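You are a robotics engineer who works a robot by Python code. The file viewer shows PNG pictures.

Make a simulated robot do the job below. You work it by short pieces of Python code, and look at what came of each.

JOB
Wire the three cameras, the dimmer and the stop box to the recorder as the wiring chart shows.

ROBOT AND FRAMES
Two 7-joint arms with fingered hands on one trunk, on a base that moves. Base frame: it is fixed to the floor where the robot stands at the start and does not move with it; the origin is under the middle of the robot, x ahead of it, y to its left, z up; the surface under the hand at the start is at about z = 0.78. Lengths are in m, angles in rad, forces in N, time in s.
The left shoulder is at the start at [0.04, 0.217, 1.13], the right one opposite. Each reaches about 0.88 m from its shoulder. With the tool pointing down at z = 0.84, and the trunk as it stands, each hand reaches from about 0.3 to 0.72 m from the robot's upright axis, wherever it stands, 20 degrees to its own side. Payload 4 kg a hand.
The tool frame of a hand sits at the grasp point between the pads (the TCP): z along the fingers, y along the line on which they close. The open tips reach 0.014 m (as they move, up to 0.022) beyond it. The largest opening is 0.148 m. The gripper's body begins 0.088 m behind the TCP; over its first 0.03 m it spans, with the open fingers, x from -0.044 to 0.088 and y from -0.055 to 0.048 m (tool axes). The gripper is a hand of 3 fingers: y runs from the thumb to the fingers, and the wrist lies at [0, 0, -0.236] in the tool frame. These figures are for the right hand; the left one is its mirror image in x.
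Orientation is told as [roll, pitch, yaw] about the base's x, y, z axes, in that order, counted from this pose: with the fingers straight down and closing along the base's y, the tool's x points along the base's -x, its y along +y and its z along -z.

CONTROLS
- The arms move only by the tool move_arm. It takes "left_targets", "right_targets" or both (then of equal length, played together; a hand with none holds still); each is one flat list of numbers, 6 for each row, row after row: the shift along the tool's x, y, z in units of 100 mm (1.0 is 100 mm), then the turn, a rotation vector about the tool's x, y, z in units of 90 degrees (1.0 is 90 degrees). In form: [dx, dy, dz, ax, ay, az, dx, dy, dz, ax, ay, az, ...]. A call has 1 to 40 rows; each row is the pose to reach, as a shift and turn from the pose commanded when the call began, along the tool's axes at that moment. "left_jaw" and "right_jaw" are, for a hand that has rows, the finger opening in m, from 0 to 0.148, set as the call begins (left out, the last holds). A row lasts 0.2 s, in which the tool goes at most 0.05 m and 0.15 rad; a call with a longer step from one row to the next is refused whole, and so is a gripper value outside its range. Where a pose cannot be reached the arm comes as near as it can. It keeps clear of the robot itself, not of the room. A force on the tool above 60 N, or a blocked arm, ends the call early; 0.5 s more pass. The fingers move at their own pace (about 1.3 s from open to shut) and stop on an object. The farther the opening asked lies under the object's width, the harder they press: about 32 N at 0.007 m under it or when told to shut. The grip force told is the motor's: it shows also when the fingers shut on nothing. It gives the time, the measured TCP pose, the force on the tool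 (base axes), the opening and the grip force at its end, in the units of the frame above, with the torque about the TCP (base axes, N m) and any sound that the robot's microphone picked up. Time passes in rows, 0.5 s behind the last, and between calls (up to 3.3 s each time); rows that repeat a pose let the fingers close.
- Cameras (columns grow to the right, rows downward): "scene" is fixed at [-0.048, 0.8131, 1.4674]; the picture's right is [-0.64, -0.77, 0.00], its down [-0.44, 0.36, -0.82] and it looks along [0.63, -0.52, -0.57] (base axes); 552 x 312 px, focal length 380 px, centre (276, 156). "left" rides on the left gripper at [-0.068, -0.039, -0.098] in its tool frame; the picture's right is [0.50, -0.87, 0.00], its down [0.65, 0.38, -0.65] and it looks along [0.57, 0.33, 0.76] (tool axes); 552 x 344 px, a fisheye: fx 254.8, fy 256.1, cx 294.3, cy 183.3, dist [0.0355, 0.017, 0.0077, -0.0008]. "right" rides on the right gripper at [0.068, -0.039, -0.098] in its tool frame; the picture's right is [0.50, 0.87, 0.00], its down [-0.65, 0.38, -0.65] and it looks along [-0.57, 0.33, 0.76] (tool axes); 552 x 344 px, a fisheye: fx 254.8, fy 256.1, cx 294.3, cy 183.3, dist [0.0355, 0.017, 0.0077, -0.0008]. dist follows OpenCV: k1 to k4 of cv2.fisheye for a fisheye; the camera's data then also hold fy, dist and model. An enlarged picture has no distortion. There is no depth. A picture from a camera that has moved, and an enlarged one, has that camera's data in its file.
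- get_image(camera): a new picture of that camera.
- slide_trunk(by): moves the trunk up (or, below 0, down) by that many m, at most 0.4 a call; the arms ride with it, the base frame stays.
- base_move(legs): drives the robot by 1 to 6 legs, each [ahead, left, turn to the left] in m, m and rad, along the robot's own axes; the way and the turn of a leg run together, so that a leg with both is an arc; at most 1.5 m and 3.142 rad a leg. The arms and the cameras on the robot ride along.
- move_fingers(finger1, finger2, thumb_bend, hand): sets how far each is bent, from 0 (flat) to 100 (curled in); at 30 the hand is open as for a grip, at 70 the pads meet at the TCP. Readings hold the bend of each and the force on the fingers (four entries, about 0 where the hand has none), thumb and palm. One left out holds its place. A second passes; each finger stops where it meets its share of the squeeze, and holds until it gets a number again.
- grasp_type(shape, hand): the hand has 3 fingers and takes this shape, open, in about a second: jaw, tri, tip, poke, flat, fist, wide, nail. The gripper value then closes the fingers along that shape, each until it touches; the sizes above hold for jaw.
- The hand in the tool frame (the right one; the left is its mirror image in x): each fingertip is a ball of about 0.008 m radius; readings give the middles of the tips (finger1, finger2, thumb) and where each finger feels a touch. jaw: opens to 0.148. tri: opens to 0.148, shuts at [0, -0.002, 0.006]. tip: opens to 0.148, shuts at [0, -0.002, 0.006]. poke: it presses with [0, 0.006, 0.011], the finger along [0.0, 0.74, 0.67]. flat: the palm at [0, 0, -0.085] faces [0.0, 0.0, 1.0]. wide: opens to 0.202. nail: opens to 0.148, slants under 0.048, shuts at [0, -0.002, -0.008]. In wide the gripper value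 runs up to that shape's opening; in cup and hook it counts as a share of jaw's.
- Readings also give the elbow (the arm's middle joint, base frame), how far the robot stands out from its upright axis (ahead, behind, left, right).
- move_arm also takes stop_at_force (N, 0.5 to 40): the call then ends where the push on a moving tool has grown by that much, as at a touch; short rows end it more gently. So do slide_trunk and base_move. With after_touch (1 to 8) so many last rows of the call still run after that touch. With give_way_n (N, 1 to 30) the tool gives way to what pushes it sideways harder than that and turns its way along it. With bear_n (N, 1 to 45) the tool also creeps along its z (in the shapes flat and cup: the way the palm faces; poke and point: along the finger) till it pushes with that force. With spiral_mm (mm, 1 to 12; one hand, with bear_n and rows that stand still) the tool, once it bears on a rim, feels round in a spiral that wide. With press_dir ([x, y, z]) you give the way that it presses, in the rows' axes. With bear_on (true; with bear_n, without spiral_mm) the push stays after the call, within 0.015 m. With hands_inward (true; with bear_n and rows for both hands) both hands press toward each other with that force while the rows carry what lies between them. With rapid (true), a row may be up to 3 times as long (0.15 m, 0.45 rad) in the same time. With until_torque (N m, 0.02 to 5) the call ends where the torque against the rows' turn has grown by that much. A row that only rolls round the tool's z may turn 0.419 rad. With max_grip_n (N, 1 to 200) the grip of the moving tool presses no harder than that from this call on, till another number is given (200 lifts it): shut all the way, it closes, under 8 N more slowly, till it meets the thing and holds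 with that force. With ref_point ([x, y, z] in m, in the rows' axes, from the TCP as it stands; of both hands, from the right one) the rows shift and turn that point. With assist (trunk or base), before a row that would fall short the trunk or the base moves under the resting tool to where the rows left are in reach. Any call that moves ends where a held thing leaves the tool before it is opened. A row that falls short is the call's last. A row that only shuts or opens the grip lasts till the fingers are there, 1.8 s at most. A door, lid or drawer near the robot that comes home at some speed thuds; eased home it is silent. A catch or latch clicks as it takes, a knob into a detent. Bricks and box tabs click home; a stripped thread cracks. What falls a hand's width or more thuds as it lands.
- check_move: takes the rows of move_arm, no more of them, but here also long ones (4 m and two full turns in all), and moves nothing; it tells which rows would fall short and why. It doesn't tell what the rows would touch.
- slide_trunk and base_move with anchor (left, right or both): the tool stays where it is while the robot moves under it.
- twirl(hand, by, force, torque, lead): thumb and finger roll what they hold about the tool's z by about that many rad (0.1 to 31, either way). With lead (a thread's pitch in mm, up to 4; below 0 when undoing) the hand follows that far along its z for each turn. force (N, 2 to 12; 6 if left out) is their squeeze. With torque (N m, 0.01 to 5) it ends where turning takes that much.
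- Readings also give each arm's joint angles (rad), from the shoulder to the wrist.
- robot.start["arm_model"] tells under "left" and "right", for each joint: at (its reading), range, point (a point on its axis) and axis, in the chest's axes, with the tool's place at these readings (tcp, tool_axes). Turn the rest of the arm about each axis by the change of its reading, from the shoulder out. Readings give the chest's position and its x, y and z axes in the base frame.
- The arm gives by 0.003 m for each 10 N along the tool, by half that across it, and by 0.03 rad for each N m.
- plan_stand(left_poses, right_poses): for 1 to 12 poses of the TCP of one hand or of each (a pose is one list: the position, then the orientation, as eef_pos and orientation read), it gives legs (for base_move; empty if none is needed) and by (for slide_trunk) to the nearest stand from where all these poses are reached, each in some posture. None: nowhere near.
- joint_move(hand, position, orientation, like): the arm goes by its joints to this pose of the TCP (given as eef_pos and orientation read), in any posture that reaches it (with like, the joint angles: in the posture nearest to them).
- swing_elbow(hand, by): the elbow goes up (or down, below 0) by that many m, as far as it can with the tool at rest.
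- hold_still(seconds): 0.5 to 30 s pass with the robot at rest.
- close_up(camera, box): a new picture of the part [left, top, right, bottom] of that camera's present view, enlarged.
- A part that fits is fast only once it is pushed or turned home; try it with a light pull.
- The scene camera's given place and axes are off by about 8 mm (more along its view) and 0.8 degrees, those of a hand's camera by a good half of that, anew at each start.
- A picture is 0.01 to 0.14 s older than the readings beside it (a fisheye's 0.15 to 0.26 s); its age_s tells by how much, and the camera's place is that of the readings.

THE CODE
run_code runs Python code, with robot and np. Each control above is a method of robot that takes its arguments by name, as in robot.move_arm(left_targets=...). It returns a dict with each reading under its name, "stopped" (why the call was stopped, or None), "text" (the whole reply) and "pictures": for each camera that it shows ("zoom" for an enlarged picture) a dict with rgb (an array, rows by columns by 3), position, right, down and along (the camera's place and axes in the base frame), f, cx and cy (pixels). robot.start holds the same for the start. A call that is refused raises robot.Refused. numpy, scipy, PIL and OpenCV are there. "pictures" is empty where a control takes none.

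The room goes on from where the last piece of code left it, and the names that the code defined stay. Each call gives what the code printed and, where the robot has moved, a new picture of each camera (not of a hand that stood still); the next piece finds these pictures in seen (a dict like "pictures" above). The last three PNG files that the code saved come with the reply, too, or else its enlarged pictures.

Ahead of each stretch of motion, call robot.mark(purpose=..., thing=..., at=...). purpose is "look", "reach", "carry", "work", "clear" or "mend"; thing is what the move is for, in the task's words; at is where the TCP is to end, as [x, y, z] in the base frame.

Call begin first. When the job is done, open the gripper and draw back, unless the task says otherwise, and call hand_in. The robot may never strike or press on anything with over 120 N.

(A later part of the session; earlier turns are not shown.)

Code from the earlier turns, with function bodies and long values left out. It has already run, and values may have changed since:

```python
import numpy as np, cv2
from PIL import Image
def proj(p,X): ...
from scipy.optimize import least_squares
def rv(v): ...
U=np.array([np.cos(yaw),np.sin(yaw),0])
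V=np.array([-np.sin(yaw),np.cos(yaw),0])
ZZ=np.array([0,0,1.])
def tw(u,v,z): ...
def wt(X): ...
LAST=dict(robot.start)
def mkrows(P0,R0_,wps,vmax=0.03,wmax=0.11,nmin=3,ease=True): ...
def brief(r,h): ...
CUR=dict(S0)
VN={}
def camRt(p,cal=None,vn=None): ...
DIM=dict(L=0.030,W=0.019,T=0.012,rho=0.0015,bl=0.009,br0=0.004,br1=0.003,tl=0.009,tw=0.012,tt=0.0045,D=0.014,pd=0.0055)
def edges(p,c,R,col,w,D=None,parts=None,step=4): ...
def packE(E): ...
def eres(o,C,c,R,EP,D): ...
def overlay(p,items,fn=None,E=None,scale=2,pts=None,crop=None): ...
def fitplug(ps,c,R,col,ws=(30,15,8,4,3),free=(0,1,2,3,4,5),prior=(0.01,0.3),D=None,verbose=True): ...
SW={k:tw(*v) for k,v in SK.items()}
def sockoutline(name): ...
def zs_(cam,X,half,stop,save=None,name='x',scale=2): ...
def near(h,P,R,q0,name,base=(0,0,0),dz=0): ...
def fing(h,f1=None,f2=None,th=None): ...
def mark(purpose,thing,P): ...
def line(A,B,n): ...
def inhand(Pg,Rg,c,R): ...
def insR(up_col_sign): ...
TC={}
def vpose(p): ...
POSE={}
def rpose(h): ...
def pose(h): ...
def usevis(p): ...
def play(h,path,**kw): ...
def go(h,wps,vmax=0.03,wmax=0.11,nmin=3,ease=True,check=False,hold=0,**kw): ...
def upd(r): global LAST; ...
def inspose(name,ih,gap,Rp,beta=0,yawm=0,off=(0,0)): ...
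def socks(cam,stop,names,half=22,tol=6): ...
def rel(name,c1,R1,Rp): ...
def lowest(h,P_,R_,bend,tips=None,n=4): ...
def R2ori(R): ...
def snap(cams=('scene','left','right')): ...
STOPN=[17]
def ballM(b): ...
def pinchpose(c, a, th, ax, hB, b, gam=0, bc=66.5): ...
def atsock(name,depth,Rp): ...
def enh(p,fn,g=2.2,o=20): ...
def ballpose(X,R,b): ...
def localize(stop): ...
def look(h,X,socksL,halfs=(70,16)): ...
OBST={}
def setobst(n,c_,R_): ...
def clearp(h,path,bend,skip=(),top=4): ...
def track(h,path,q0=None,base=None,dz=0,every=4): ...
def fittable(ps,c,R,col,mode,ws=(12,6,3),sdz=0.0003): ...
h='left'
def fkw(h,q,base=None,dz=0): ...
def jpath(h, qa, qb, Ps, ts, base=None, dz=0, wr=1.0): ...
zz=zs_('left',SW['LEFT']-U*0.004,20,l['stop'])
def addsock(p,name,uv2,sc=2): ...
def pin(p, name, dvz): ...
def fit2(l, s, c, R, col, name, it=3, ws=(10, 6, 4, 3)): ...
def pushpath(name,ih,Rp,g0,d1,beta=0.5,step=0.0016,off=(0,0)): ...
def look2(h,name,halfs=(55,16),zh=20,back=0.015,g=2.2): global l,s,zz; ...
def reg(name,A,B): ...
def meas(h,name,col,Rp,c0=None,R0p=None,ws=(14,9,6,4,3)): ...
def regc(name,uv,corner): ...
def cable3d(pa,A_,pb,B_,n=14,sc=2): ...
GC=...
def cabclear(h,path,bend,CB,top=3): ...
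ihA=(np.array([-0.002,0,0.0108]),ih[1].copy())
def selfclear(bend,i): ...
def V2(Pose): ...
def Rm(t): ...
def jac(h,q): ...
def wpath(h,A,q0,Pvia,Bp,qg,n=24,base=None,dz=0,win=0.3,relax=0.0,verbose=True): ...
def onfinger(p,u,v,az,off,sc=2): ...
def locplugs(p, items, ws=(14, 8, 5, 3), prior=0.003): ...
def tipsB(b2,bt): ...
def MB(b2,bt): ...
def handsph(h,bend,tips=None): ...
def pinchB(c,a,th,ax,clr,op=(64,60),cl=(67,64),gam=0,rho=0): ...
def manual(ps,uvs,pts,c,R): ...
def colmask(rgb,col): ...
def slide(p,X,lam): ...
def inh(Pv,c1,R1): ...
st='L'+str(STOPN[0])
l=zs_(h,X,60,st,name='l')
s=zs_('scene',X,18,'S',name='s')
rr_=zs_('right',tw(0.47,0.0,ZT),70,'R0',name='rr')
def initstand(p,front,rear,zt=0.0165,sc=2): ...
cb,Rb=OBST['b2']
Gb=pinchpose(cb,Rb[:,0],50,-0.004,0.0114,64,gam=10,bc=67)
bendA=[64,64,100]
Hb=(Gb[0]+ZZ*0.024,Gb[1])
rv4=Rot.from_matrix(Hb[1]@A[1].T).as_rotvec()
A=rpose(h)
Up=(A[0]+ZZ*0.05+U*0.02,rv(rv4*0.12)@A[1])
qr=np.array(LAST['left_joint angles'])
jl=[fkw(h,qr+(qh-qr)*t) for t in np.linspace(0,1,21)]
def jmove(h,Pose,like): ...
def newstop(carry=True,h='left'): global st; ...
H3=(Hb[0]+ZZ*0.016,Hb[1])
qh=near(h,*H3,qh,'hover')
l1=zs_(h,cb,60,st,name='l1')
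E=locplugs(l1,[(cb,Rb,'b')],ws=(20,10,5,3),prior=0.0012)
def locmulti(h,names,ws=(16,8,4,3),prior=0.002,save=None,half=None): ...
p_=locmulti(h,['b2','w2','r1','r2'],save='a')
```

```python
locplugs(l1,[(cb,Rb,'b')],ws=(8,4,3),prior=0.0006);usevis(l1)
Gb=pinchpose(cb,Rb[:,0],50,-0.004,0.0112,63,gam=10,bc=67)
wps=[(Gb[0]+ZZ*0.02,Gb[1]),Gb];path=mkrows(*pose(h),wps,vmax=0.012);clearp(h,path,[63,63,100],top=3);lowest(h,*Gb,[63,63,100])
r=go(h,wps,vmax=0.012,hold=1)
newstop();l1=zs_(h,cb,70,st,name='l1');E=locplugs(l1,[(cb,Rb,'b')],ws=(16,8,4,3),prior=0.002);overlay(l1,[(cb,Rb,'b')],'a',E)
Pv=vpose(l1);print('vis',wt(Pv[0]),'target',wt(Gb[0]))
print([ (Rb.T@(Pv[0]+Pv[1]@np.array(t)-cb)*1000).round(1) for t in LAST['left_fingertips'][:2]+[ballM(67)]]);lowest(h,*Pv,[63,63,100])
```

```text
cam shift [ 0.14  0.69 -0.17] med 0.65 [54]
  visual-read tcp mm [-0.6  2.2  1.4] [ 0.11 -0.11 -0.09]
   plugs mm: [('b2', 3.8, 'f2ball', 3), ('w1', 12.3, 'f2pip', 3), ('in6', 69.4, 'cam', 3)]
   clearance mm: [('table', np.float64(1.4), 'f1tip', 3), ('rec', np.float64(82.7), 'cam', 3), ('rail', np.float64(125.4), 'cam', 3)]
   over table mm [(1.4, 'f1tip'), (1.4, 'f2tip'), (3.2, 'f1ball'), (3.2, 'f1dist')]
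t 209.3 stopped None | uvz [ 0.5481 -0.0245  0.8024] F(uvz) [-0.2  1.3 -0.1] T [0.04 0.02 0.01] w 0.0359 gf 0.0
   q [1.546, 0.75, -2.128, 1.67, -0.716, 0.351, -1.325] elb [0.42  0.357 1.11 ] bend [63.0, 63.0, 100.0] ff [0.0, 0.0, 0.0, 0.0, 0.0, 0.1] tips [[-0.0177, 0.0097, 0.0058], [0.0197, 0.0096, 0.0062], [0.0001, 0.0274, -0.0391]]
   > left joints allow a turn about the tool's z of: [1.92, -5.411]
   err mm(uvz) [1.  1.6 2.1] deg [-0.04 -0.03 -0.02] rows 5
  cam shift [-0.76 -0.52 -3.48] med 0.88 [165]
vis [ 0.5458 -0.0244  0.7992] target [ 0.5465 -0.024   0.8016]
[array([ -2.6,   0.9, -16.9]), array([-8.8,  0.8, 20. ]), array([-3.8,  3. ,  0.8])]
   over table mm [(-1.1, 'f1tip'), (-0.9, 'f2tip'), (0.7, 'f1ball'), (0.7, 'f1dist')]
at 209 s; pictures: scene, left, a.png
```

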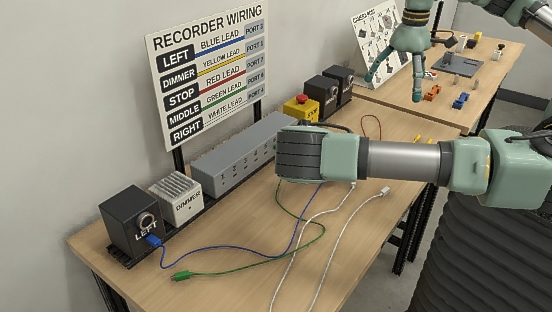

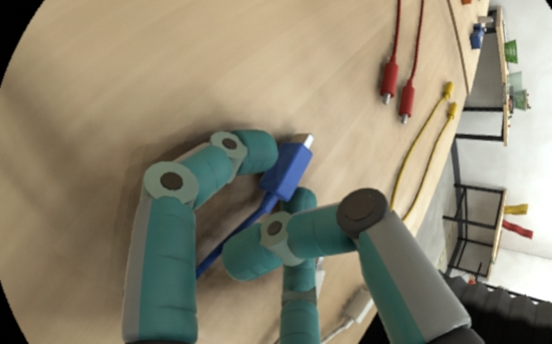

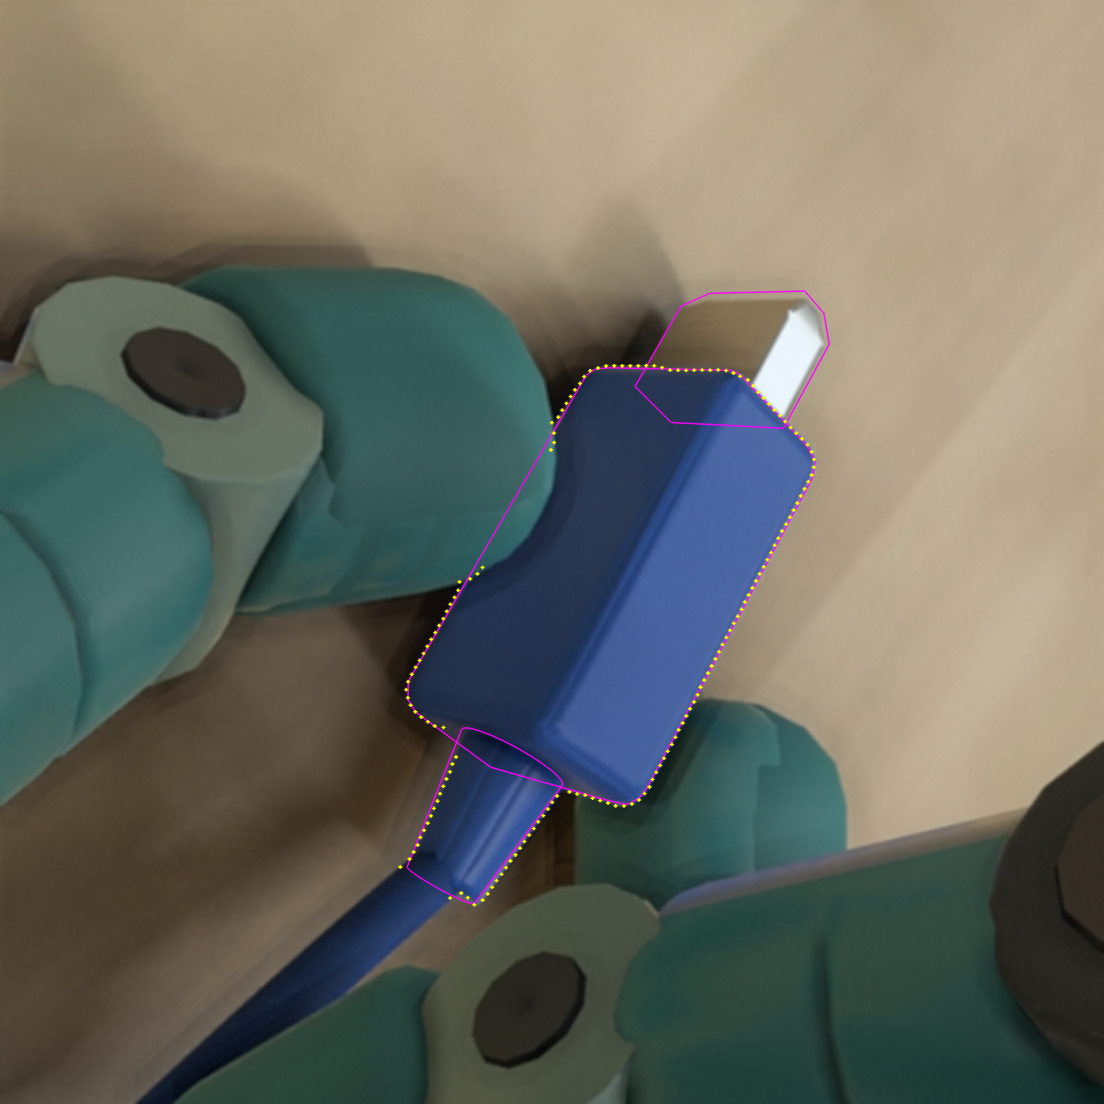

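```python
fing(h,75,75,None)
snap();l1=zs_(h,cb,70,st,name='l1');Pv=vpose(l1)
c0,R0p=Pv[0]+Pv[1]@ihA[0],Pv[1]@ihA[1]
c1,R1,Es=fitplug([l1],c0,R0p,'b',ws=(25,14,8,5,3),prior=(0.003,0.15));overlay(l1,[(c1,R1,'b')],'a',Es[0]);ih=inh(Pv,c1,R1);print(wt(c1),wt(R1[:,0]))
```

```text
t 210.5 stopped None | uvz [ 0.5481 -0.0244  0.8023] F(uvz) [-0.  -0.6  0.2] T [-0.01  0.    0.  ] w 0.0385 gf 10.3
   q [1.546, 0.75, -2.128, 1.67, -0.716, 0.351, -1.325] elb [0.42  0.357 1.11 ] bend [70.0, 69.0, 100.0] ff [10.3, 10.3, 0.0, 0.0, 0.0, 0.0] tips [[-0.0109, 0.0011, 0.0051], [0.0124, 0.002, 0.0046], [0.0009, 0.0282, -0.04]]
  fit n [139] med px 0.26 sd(mm,deg) [0.06 0.1  0.09 0.38 0.25 0.32]
  in hand mm [-1.6 -0.8 10.9] axis [-0.069 -0.661  0.747] thick [ 0.998 -0.036  0.061]
  touch [array([-5.4,  3. , -5. ]), array([-6.5,  2.1,  6.8]), None] tips [array([-4.9,  2.3, -9.7]), array([-7.5,  2.3, 13.5]), array([-57.4,  12. ,  -1.7])]
[ 0.5477 -0.0331  0.7927] [ 0.1105 -0.9935  0.0261]
at 210 s; pictures: scene, a.png
```

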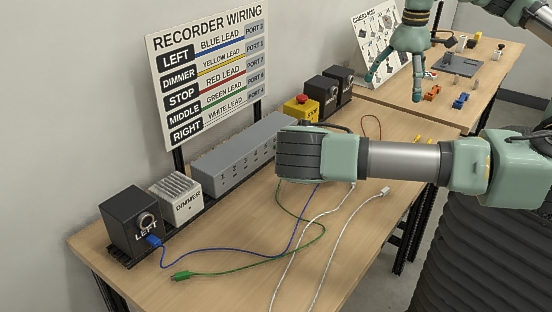

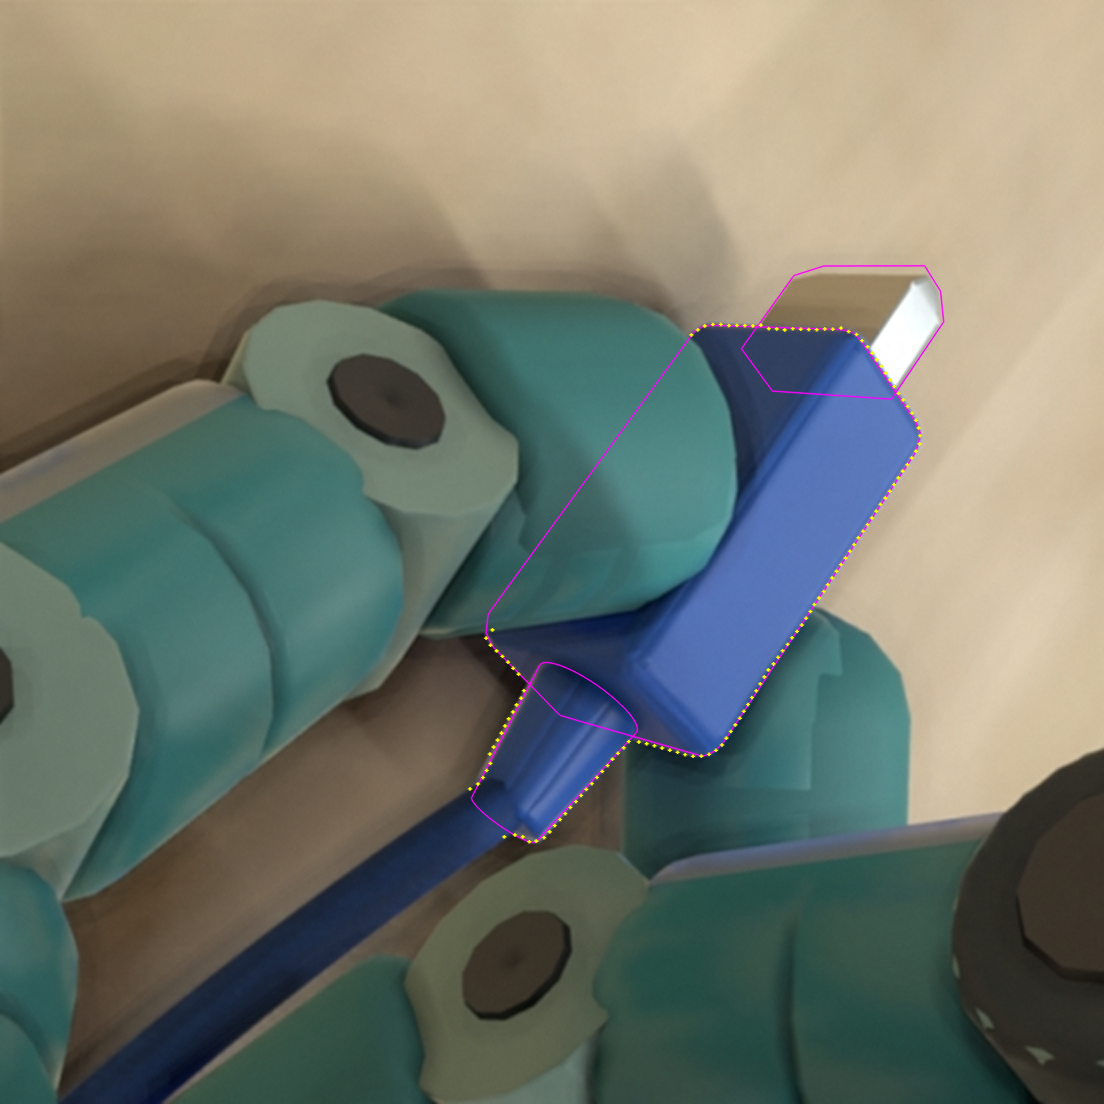

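```python
usevis(l1);A=pose(h);Rp=insR(-1);OBST.pop('b2',None)
I3=inspose(3,ih,0.006,Rp,1.0);Hi=inspose(3,ih,0.018,Rp,1,off=(0,0.04));I3b=inspose(3,ih,0.009,Rp,1,off=(0,0.012))
Lf=(A[0]+ZZ*0.035,A[1]);qg=near(h,*Lf,LAST['left_joint angles'],'lift')
m2,qs2=wpath(h,Lf,qg,[tw(0.575,0.03,0.885),tw(0.62,0.11,0.897)],Hi,[1.4,0.3,-2.2,1.5,1.5,-2.5,-1.3],n=20)
wps=[Lf]+m2[1::2]+[I3b,I3]
path=go(h,wps,check=True,wmax=0.125);clearp(h,path,[69,69,100]);cabclear(h,path,[69,69,100],GC,4);track(h,path,every=4)
```

```text
visual-read tcp mm [-2.3  0.1 -3.1] [ 0.14  0.08 -0.06]
lift left [ 1.62  0.76 -2.15  1.7  -0.71  0.38 -1.29] elb [0.42 0.36 1.13] m 0.41
  it 0 end err 0.01 turn 156 deg
   3 [0.564 0.009 0.873] [ 0.41 -0.83 -0.38] [ 1.47  0.99 -2.02  1.97 -0.6  -0.22 -1.28]
   7 [0.585 0.049 0.89 ] [ 0.7  -0.62 -0.35] [ 1.55  0.99 -2.14  2.16 -0.13 -0.83 -1.27]
   11 [0.611 0.095 0.896] [ 0.87 -0.25 -0.43] [ 1.6   0.89 -2.13  2.23  0.42 -1.43 -1.25]
   15 [0.639 0.137 0.893] [ 0.88  0.21 -0.42] [ 1.61  0.67 -2.13  2.08  0.98 -2.03 -1.23]
   19 [0.669 0.177 0.874] [ 0.75  0.66 -0.07] [ 1.48  0.35 -2.27  1.56  1.54 -2.64 -1.21]
30 rows: every row is in reach
left fingertips at the last pose, as now bent (base frame): [[0.626, 0.334, 0.848], [0.623, 0.334, 0.825], [0.577, 0.312, 0.841]]
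   plugs mm: [('w1', 7.6, 'wrist', 29), ('in6', 37.0, 'thbase', 29), ('w2', 68.7, 'wrist', 29), ('r1', 110.0, 'f2tip', 0)]
   clearance mm: [('table', np.float64(10.6), 'f2pip', 29), ('rec', np.float64(28.6), 'f1tip', 29), ('rail', np.float64(40.8), 'f2tip', 29)]
   cable mm: [('thbase', -4.8, 'at', 58), ('f2prox', -2.8, 'at', 134), ('body', 0.4, 'at', 70), ('f2pip', 1.1, 'at', 146)]
    3 [ 1.58  0.84 -2.09  1.77 -0.68  0.26 -1.26] elb [0.41 0.39 1.12] m 0.47 dq 0.11
    7 [ 1.48  1.   -2.06  2.01 -0.56 -0.34 -1.27] elb [0.37 0.44 1.1 ] m 0.50 dq 0.15
    11 [ 1.55  0.98 -2.13  2.2   0.04 -1.01 -1.27] elb [0.38 0.43 1.11] m 0.32 dq 0.17
    15 [ 1.6   0.84 -2.11  2.21  0.59 -1.62 -1.25] elb [0.41 0.39 1.12] m 0.30 dq 0.14
    19 [ 1.6   0.66 -2.12  2.06  1.01 -2.07 -1.23] elb [0.43 0.33 1.12] m 0.45 dq 0.10
    23 [ 1.55  0.47 -2.2   1.81  1.35 -2.44 -1.21] elb [0.45 0.27 1.11] m 0.37 dq 0.10
    27 [ 1.45  0.33 -2.3   1.49  1.46 -2.55 -1.27] elb [0.45 0.22 1.07] m 0.27 dq 0.09
    29 [ 1.4   0.3  -2.3   1.4   1.38 -2.45 -1.34] elb [0.45 0.21 1.05] m 0.26 dq 0.03
at 210 s; pictures: scene
```

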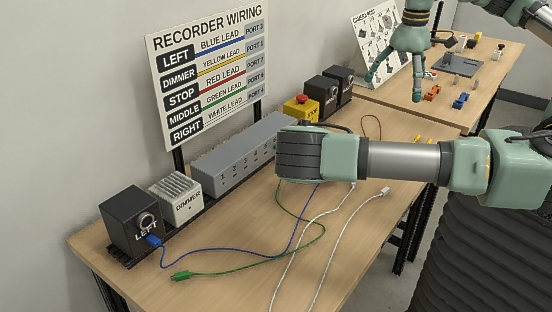

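```python
I3=inspose(3,ih,0.0055,Rp,2.0);I3b=inspose(3,ih,0.009,Rp,2,off=(0,0.012))
wps=[Lf]+m2[1::2]+[I3b,I3]
path=mkrows(*A,wps,wmax=0.125);clearp(h,path,[69,69,100],top=2)
mark('carry','blue lead plug to recorder port 3',I3[0])
r=go(h,wps,wmax=0.125,hold=1)
def look3(h,name,sk,halfs=(55,16),zh=20,back=0.015,rh=20):
    global l,s,zz,rr_
    newstop(False,h);socks(h,st,sk);localize(st);X=SW[name]-U*back
    l=zs_(h,X,halfs[0],st,name='l');s=zs_('scene',X,halfs[1],'S',name='s');zz=zs_(h,SW[name]-U*0.004,zh,st)
    if h=='left': rr_=zs_('right',X,rh,'R0b',name='rr')
look3(h,3,[1,2,3,4,5])
c1,R1=meas(h,3,'b',Rp);overlay(enh(zz,None,2.0,10),[],'c',pts=[sockoutline(3)])
```

```text
plugs mm: [('w1', 11.3, 'wrist', 29), ('in6', 36.6, 'thbase', 29)]
   clearance mm: [('table', np.float64(11.7), 'f1tip', 0), ('rec', np.float64(27.9), 'f1tip', 29), ('rail', np.float64(40.8), 'f2tip', 29)]
t 218.0 stopped None | uvz [0.6821 0.1752 0.838 ] F(uvz) [ 0.5  0.3 -0.5] T [-0.01  0.01  0.01] w 0.0385 gf 10.1
   q [1.403, 0.326, -2.272, 1.438, 1.389, -2.499, -1.325] elb [0.447 0.211 1.054] bend [70.0, 69.0, 100.0] ff [10.0, 10.2, 0.0, 0.1, 0.0, 0.1] tips [[-0.0109, 0.0011, 0.0051], [0.0116, 0.0017, 0.0052], [0.0009, 0.0282, -0.04]]
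   > left joints allow a turn about the tool's z of: [1.571, -5.934]
   err mm(uvz) [-2.1 -1.2  0.4] deg [ 0.14 -0.16 -0.46] rows 31
  s 1 [ -9.2 -17.9]  s 2 [ -6.5 -20.6]  s 3 [ -3.2 -25.5]  s 4 [  3.  -32.6]  s 5 [ 10.7 -37.9]
  loc L65 [-0.4  1.4  0.8] [-0.07  0.27  0.1 ] res 0.5
   slide 1.90 mm, scene med 1.27 px
   slide 0.03 mm, scene med 1.28 px
  fit n [160, 65] med px 0.51 sd(mm,deg) [0.03 0.05 0.04 0.39 0.12 0.17]
tip - socket (u,v,z) mm [-3.96  1.13 -0.56]  roll/pitch/yaw deg [-1.1  3.4 -0.9]
  vis [0.6831 0.1779 0.8348] read [0.6821 0.1752 0.838 ]
  in hand mm [-1.3 -0.9 11.4] axis [-0.037 -0.673  0.739] thick [ 0.999 -0.024  0.028]
  touch in plug [array([-5.6,  2.8, -4.7]), array([-7.4,  2.4,  6.9]), None]
at 218 s; pictures: scene, left, a.png, b.png, c.png
```

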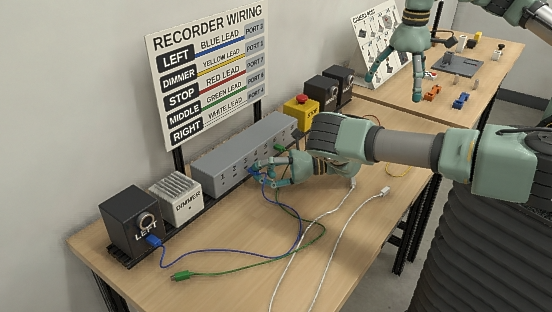

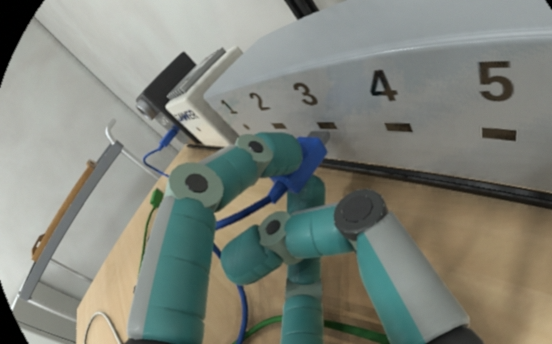

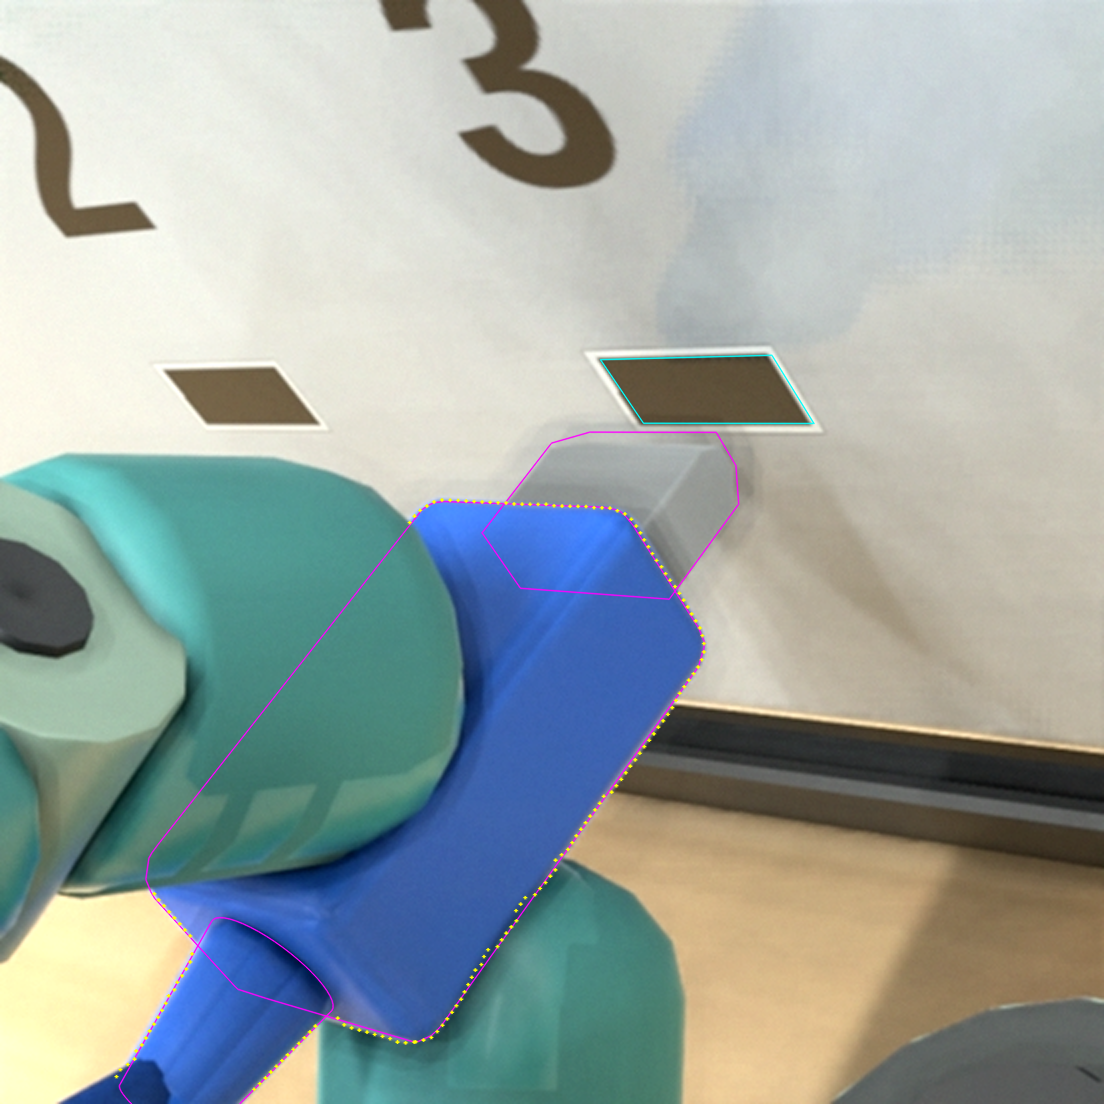

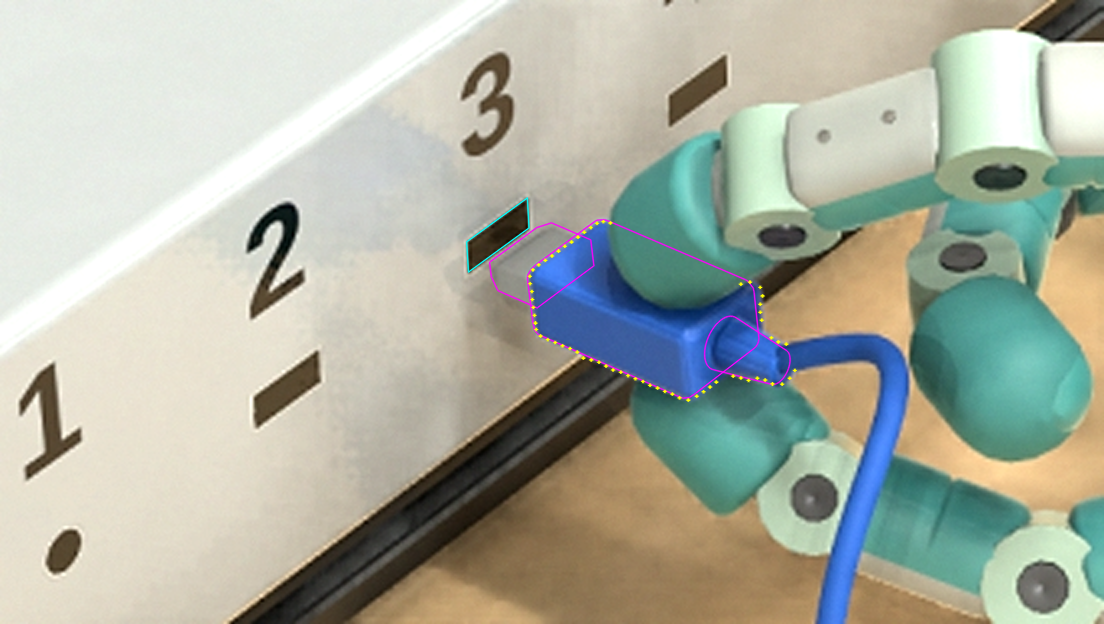

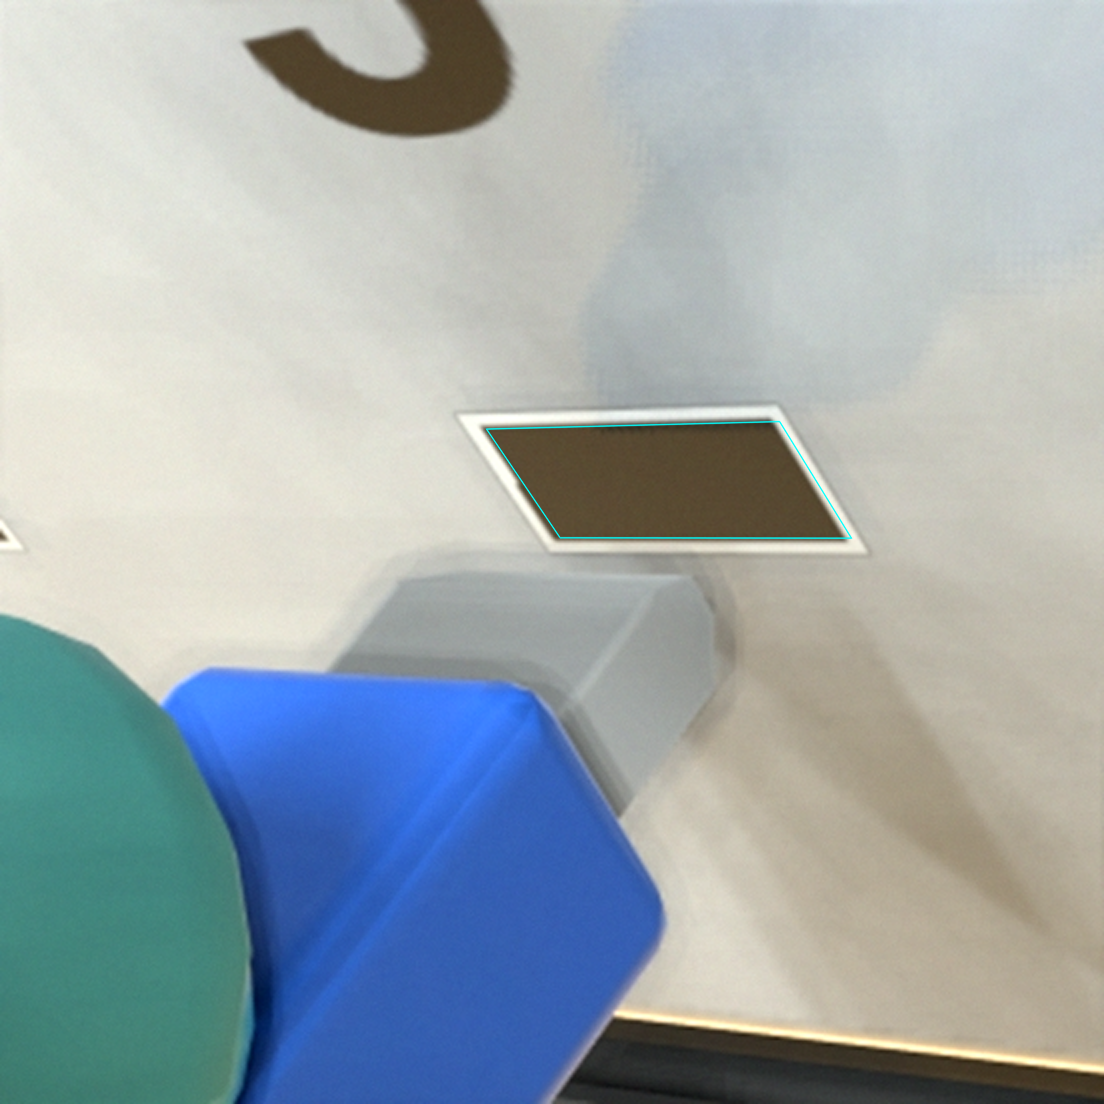

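```python
usevis(l);ih=inhand(*pose(h),c1,R1)
def pushpath(name,ih,Rp,g0,d1,beta=1.0,step=0.0017,lat=0.0015):
    A=inspose(name,ih,g0,Rp,beta);M=inspose(name,ih,-0.002,Rp,beta);B=inspose(name,ih,-d1,Rp,beta,off=(lat,0))
    return [A,A]+line(A,M,int(np.ceil((g0+0.002)/step)))+line(M,B,int(np.ceil((d1-0.002)/step)))
path=pushpath(3,ih,Rp,0.0025,0.0125,beta=2.0)
mark('work','push the blue plug into recorder port 3',path[-1][0])
r=play(h,path)
look3(h,3,[1,2,4,5]);c1,R1=meas(h,3,'b',Rp,*atsock(3,0.005,Rp),ws=(20,14,9,6,4,3));overlay(enh(zz,None,2.0,10),[],'c',pts=[sockoutline(3)])
```

```text
visual-read tcp mm [ 0.9  2.7 -3.2] [ 0.14  0.13 -0.1 ]
t 221.0 stopped None | uvz [0.6971 0.1723 0.836 ] F(uvz) [-4.8 -1.4 -0.6] T [ 0.01 -0.02  0.06] w 0.0377 gf 10.3
   q [1.354, 0.309, -2.211, 1.316, 1.286, -2.45, -1.433] elb [0.444 0.207 1.038] bend [70.0, 69.0, 100.0] ff [10.1, 10.3, 0.0, 0.1, 0.0, 0.0] tips [[-0.0102, 0.0036, 0.0048], [0.0114, 0.0032, 0.0051], [0.0009, 0.0282, -0.04]]
   > left joints allow a turn about the tool's z of: [1.571, -5.934]
   err mm(uvz) [-1.6 -2.8 -1.6] deg [-0.15  0.06  0.07] rows 12
  s 1 None  s 2 None  s 4 [14.2  9. ]  s 5 [-2.2  9.4]
  loc L66 [-1.1 -0.2 -1.4] [ 0.04 -0.06 -0.  ] res 0.3
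   slide 4.43 mm, scene med 1.40 px
   slide 0.17 mm, scene med 1.45 px
  fit n [182, 65] med px 0.47 sd(mm,deg) [0.03 0.04 0.05 0.58 0.18 0.17]
tip - socket (u,v,z) mm [5.24 1.25 0.54]  roll/pitch/yaw deg [1.3 2.  4.5]
  vis [0.699  0.1757 0.8341] read [0.6971 0.1723 0.836 ]
  in hand mm [-1.6  3.5  6.4] axis [-0.037 -0.617  0.786] thick [ 0.999 -0.009  0.039]
  touch in plug [array([ 0.4,  0.4, -4.8]), array([-1.8,  1.1,  7.2]), None]
at 221 s; pictures: scene, left, a.png, b.png, c.png
```

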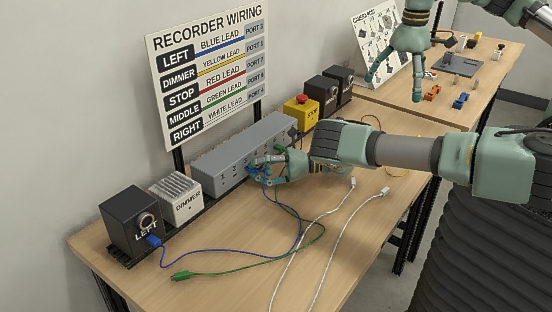

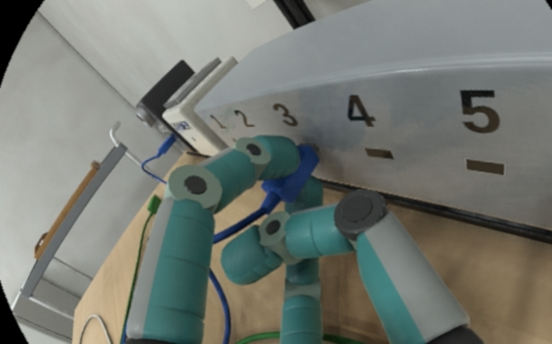

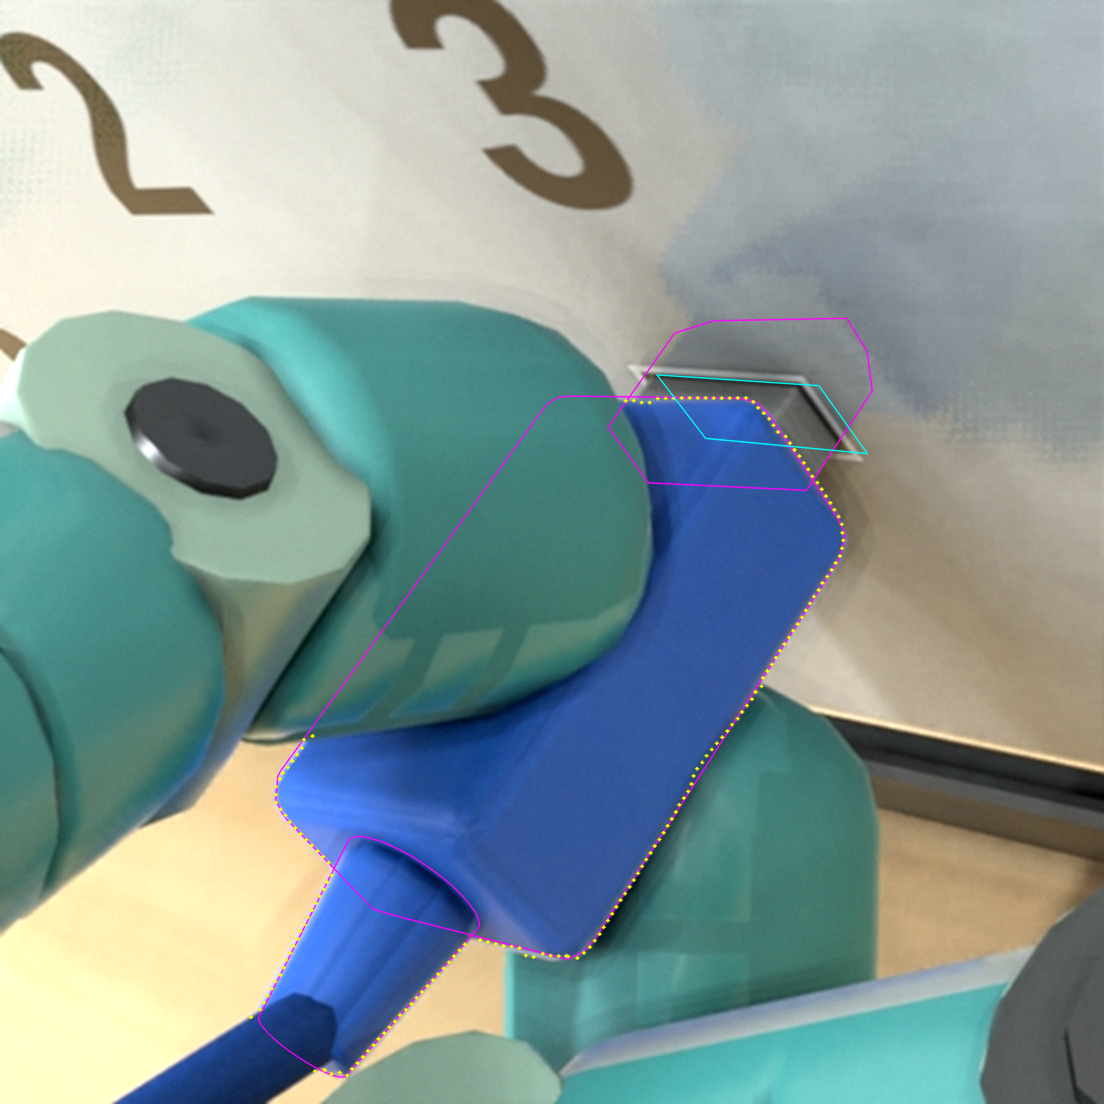

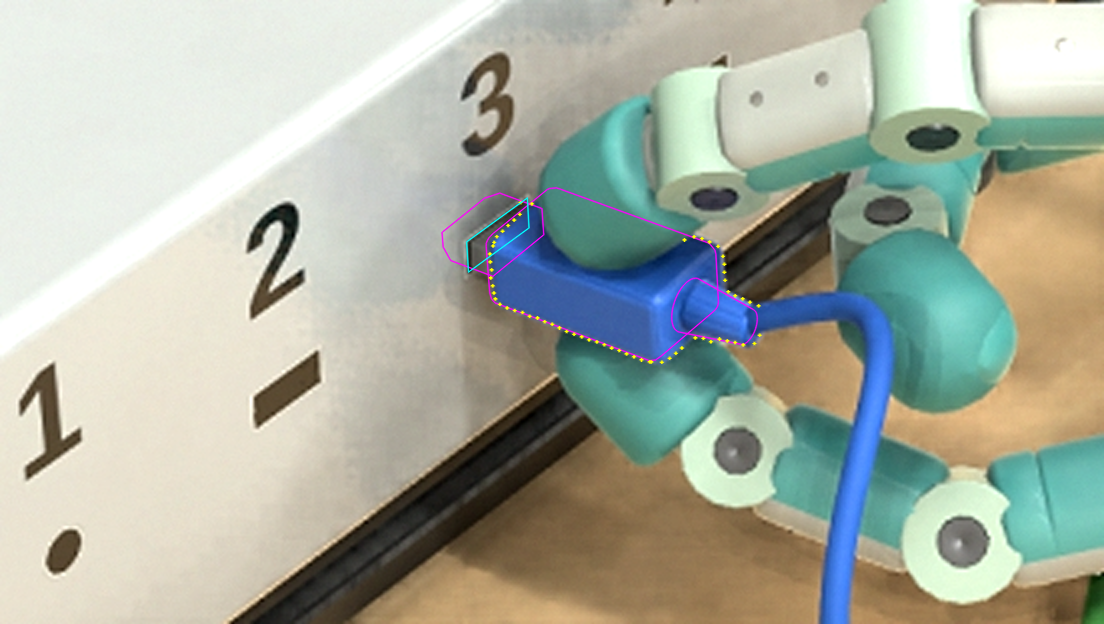

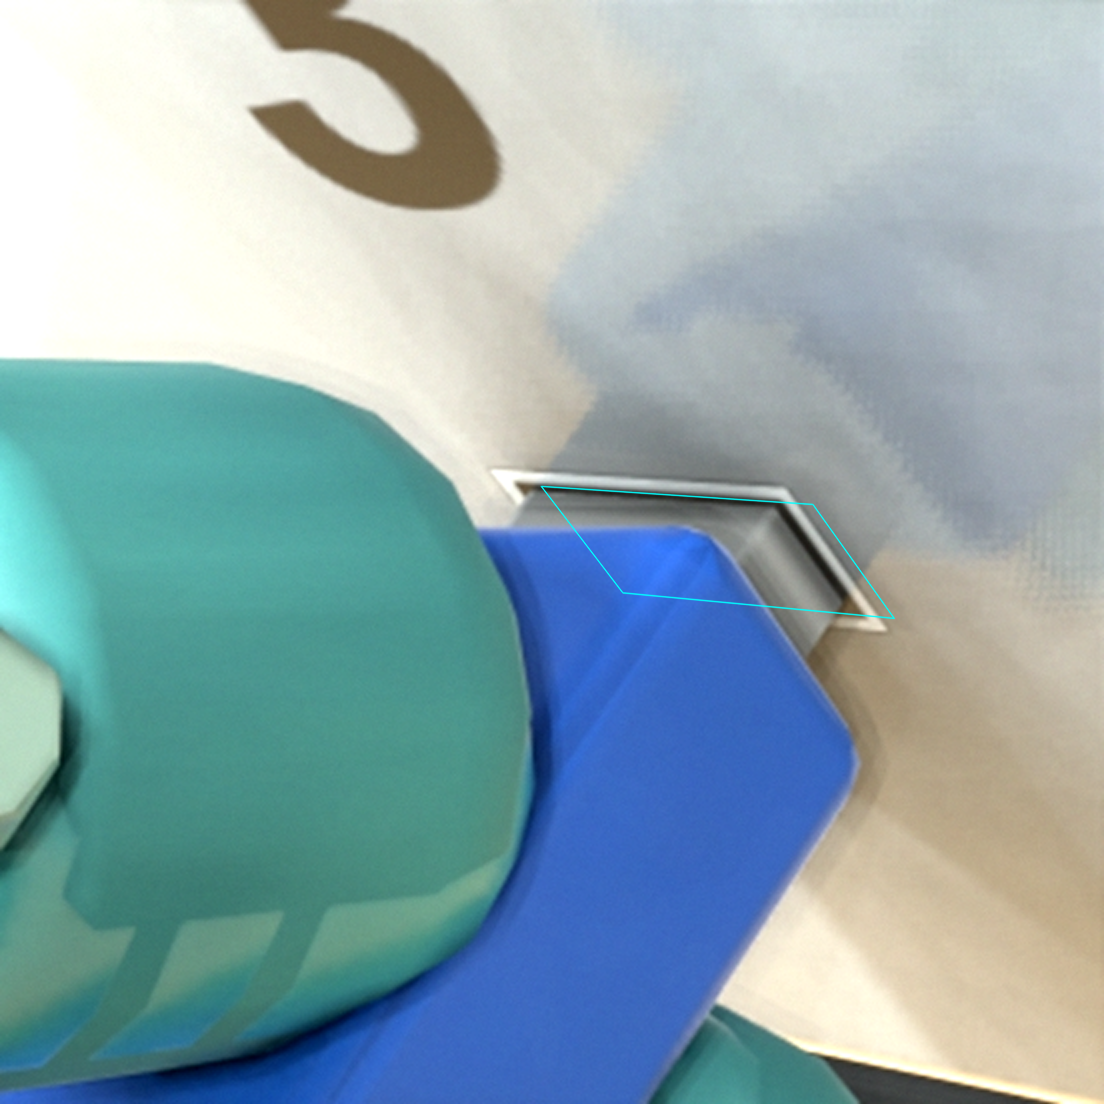

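```python
CMD=pose(h);reg(3,(490,469),(887,631));c1,R1=meas(h,3,'b',Rp,c1,R1,ws=(14,9,6,4,3));print('cmd',wt(CMD[0]))
dep=rel(3,c1,R1,Rp)[0]
Rh=rv(np.cross(ZZ,CMD[1][:,2])/np.linalg.norm(np.cross(ZZ,CMD[1][:,2]))*np.radians(2.5))@CMD[1];print(wt(Rh[:,2]),wt(CMD[1][:,2]))
Xb=SW[3]+U*(dep-0.0388-0.008+0.0005)+V*0.0005
Bk=ballpose(Xb,Rh,70);print(wt(Bk[0]));clearp(h,line(CMD,Bk,4),[64,64,100],top=3);cabclear(h,[Bk],[64,64,100],GC,3)
```

```text
reg [ 0.     1.42  -0.005] [array([0.  , 7.08, 3.33]), array([-0.  , -7.11, -3.32])]
   slide -0.07 mm, scene med 1.22 px
  fit n [182, 64] med px 0.57 sd(mm,deg) [0.03 0.05 0.03 0.33 0.17 0.2 ]
tip - socket (u,v,z) mm [ 5.66  0.68 -0.34]  roll/pitch/yaw deg [-1.1  2.5  4.8]
  vis [0.6995 0.175  0.8336] read [0.6971 0.1723 0.836 ]
  in hand mm [-1.5  3.5  6.4] axis [-0.027 -0.613  0.789] thick [ 0.999 -0.035  0.007]
  touch in plug [array([ 0.3,  0.6, -4.9]), array([-1.8,  0.8,  7.1]), None]
cmd [0.6996 0.1777 0.8344]
tip - socket (u,v,z) mm [ 5.66  0.68 -0.34]  roll/pitch/yaw deg [-1.1  2.5  4.8]
[ 0.7349  0.6712 -0.0974] [ 0.7373  0.6734 -0.0539]
[0.6779 0.1767 0.8346]
   plugs mm: [('w1', 11.8, 'wrist', 1), ('in6', 26.0, 'thbase', 0), ('w2', 70.7, 'wrist', 3)]
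   clearance mm: [('table', np.float64(7.2), 'f2pip', 0), ('rec', np.float64(18.6), 'f1tip', 0), ('rail', np.float64(29.9), 'f2tip', 0)]
   cable mm: [('f2pip', -5.4, 'at', 148), ('thbase', -1.3, 'at', 56), ('f2prox', 2.4, 'at', 134)]
at 221 s; pictures: a.png, b.png
```

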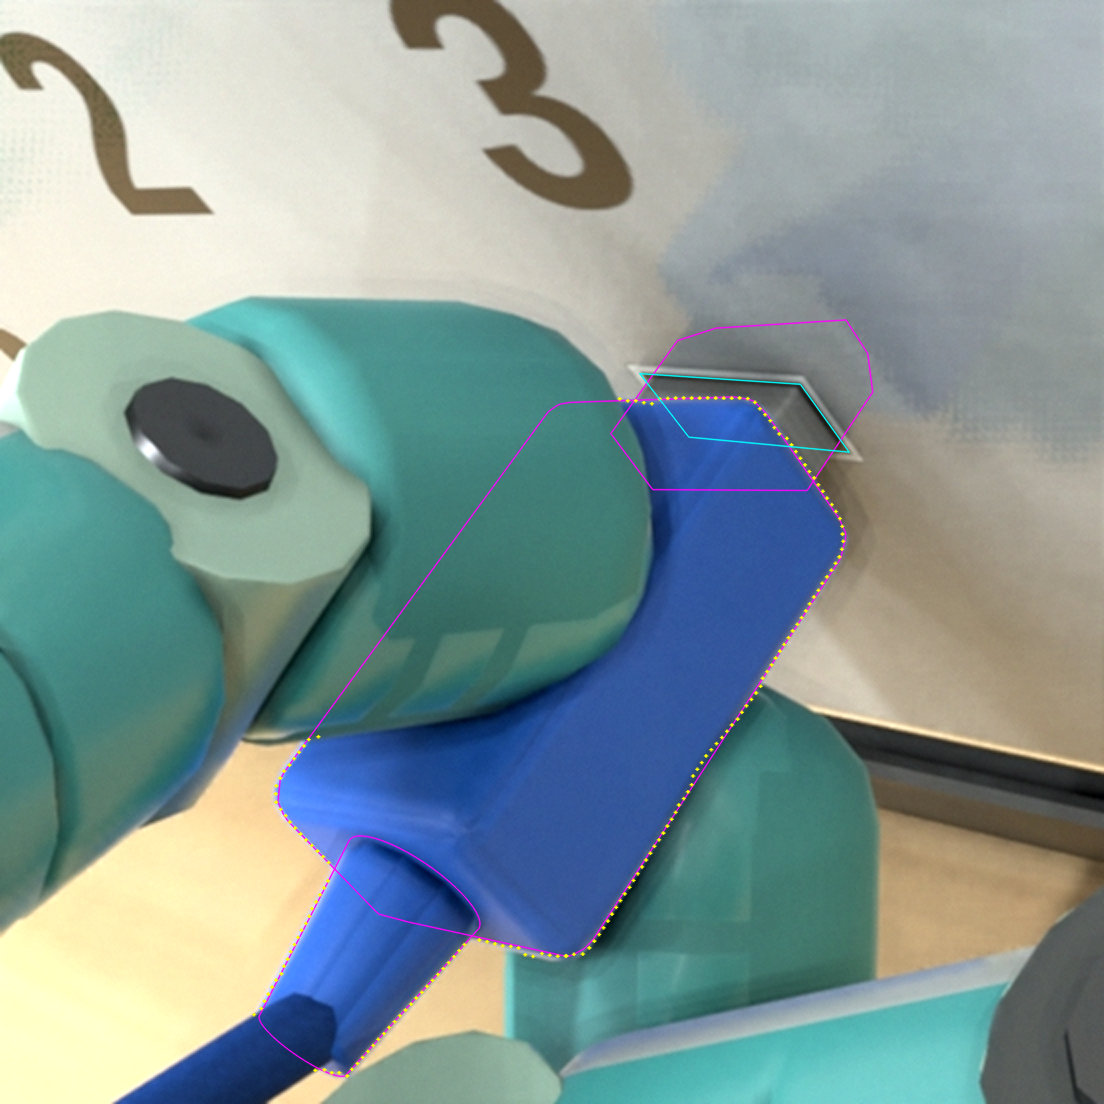

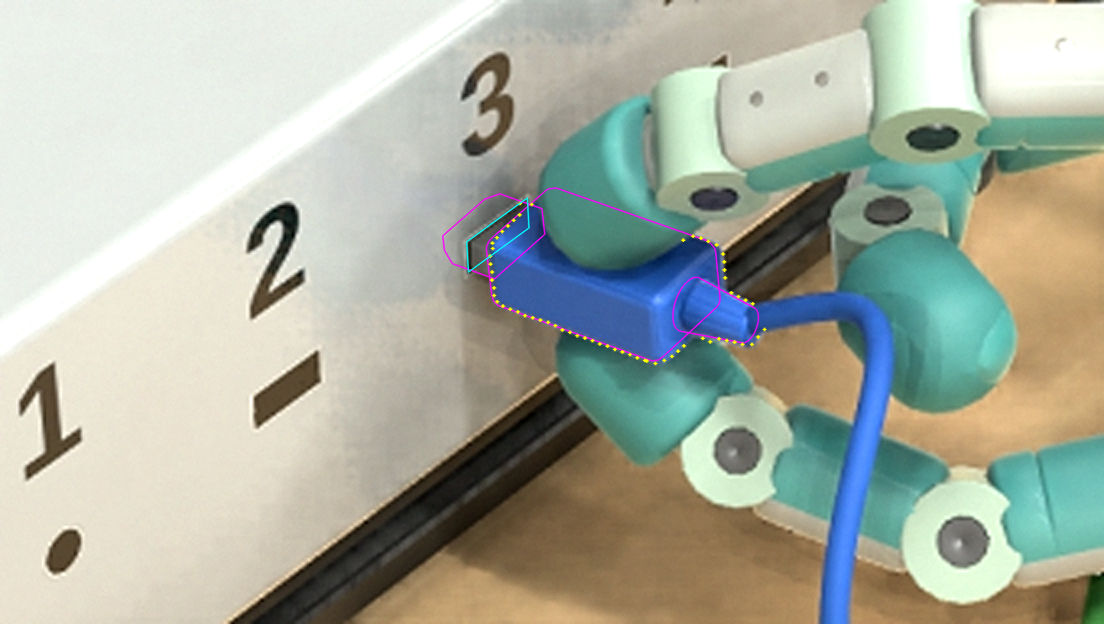

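```python
def bootstage(h,name,Bk,thing,op=64,cl=74,push=0.0125,lat=0.003,dz=-0.0005):
    mark('work',thing,Bk[0]+U*0.008)
    fing(h,op,op);r=go(h,[Bk],vmax=0.012)
    if r['stopped']: return r
    r=fing(h,cl,cl);ff=LAST[h+'_finger forces'];print('  touch',LAST[h+'_touch'])
    if min(ff[:2])<3: print('no pinch');return r
    POSE[h]=(LAST['clock'],Bk)
    B=(Bk[0]+U*0.002+V*lat*0.4+ZZ*dz,Bk[1]);C_=(Bk[0]+U*push+V*lat+ZZ*dz,Bk[1])
    return play(h,[B]+line(B,C_,5))
r=bootstage(h,3,Bk,'press the blue plug home in recorder port 3')
look3(h,3,[1,2,4,5]);overlay(enh(l,None,1.6,5),[],'a');overlay(enh(s,None,1.6,5),[],'b')
```

```text
t 222.1 stopped None | uvz [0.7006 0.1742 0.8376] F(uvz) [0.2 0.1 0.6] T [0.   0.   0.01] w 0.0361 gf 0.1
   q [1.356, 0.311, -2.211, 1.316, 1.283, -2.447, -1.435] elb [0.442 0.209 1.039] bend [64.0, 64.0, 100.0] ff [0.0, 0.0, 0.0, 0.0, 0.0, 0.0] tips [[-0.0168, 0.0104, 0.0062], [0.0175, 0.0093, 0.0058], [0.0002, 0.0278, -0.0391]]
t 223.3 stopped None | uvz [0.6769 0.1757 0.8342] F(uvz) [-0.4  0.1  0.7] T [ 0.04 -0.02  0.04] w 0.0358 gf 0.0
   q [1.36, 0.358, -2.189, 1.452, 1.381, -2.578, -1.318] elb [0.443 0.225 1.039] bend [64.0, 64.0, 100.0] ff [0.0, 0.1, 0.0, 0.0, 0.0, 0.0] tips [[-0.0168, 0.0104, 0.0062], [0.0164, 0.01, 0.006], [-0.0008, 0.028, -0.0381]]
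   > left joints allow a turn about the tool's z of: [1.571, -5.934]
   err mm(uvz) [-1.  -1.  -0.4] deg [ 0.26 -0.51  0.39] rows 3
t 224.6 stopped None | uvz [0.6755 0.1769 0.8338] F(uvz) [-4.4  1.2  0.3] T [ 0.01 -0.    0.03] w 0.0347 gf 0.1
   q [1.361, 0.358, -2.185, 1.454, 1.384, -2.576, -1.316] elb [0.443 0.222 1.043] bend [72.0, 72.0, 100.0] ff [0.0, 0.0, 0.1, 0.0, 0.0, 0.1] tips [[-0.0042, 0.0026, 0.0022], [0.0047, 0.0018, 0.0026], [0.0002, 0.0282, -0.0389]]
  touch [[-0.0064, 0.003, 0.0063], [0.0056, 0.0037, 0.0046], None]
no pinch
  s 1 [  7.6 -13.9]  s 2 [ 15.3 -15. ]  s 4 [ 52.7 -20.2]  s 5 [ 49.9 -19.5]
  loc L67 [-3.   0.7  0.8] [-0.11  0.54  0.04] res 6.4
at 225 s; pictures: scene, left, a.png, b.png
```

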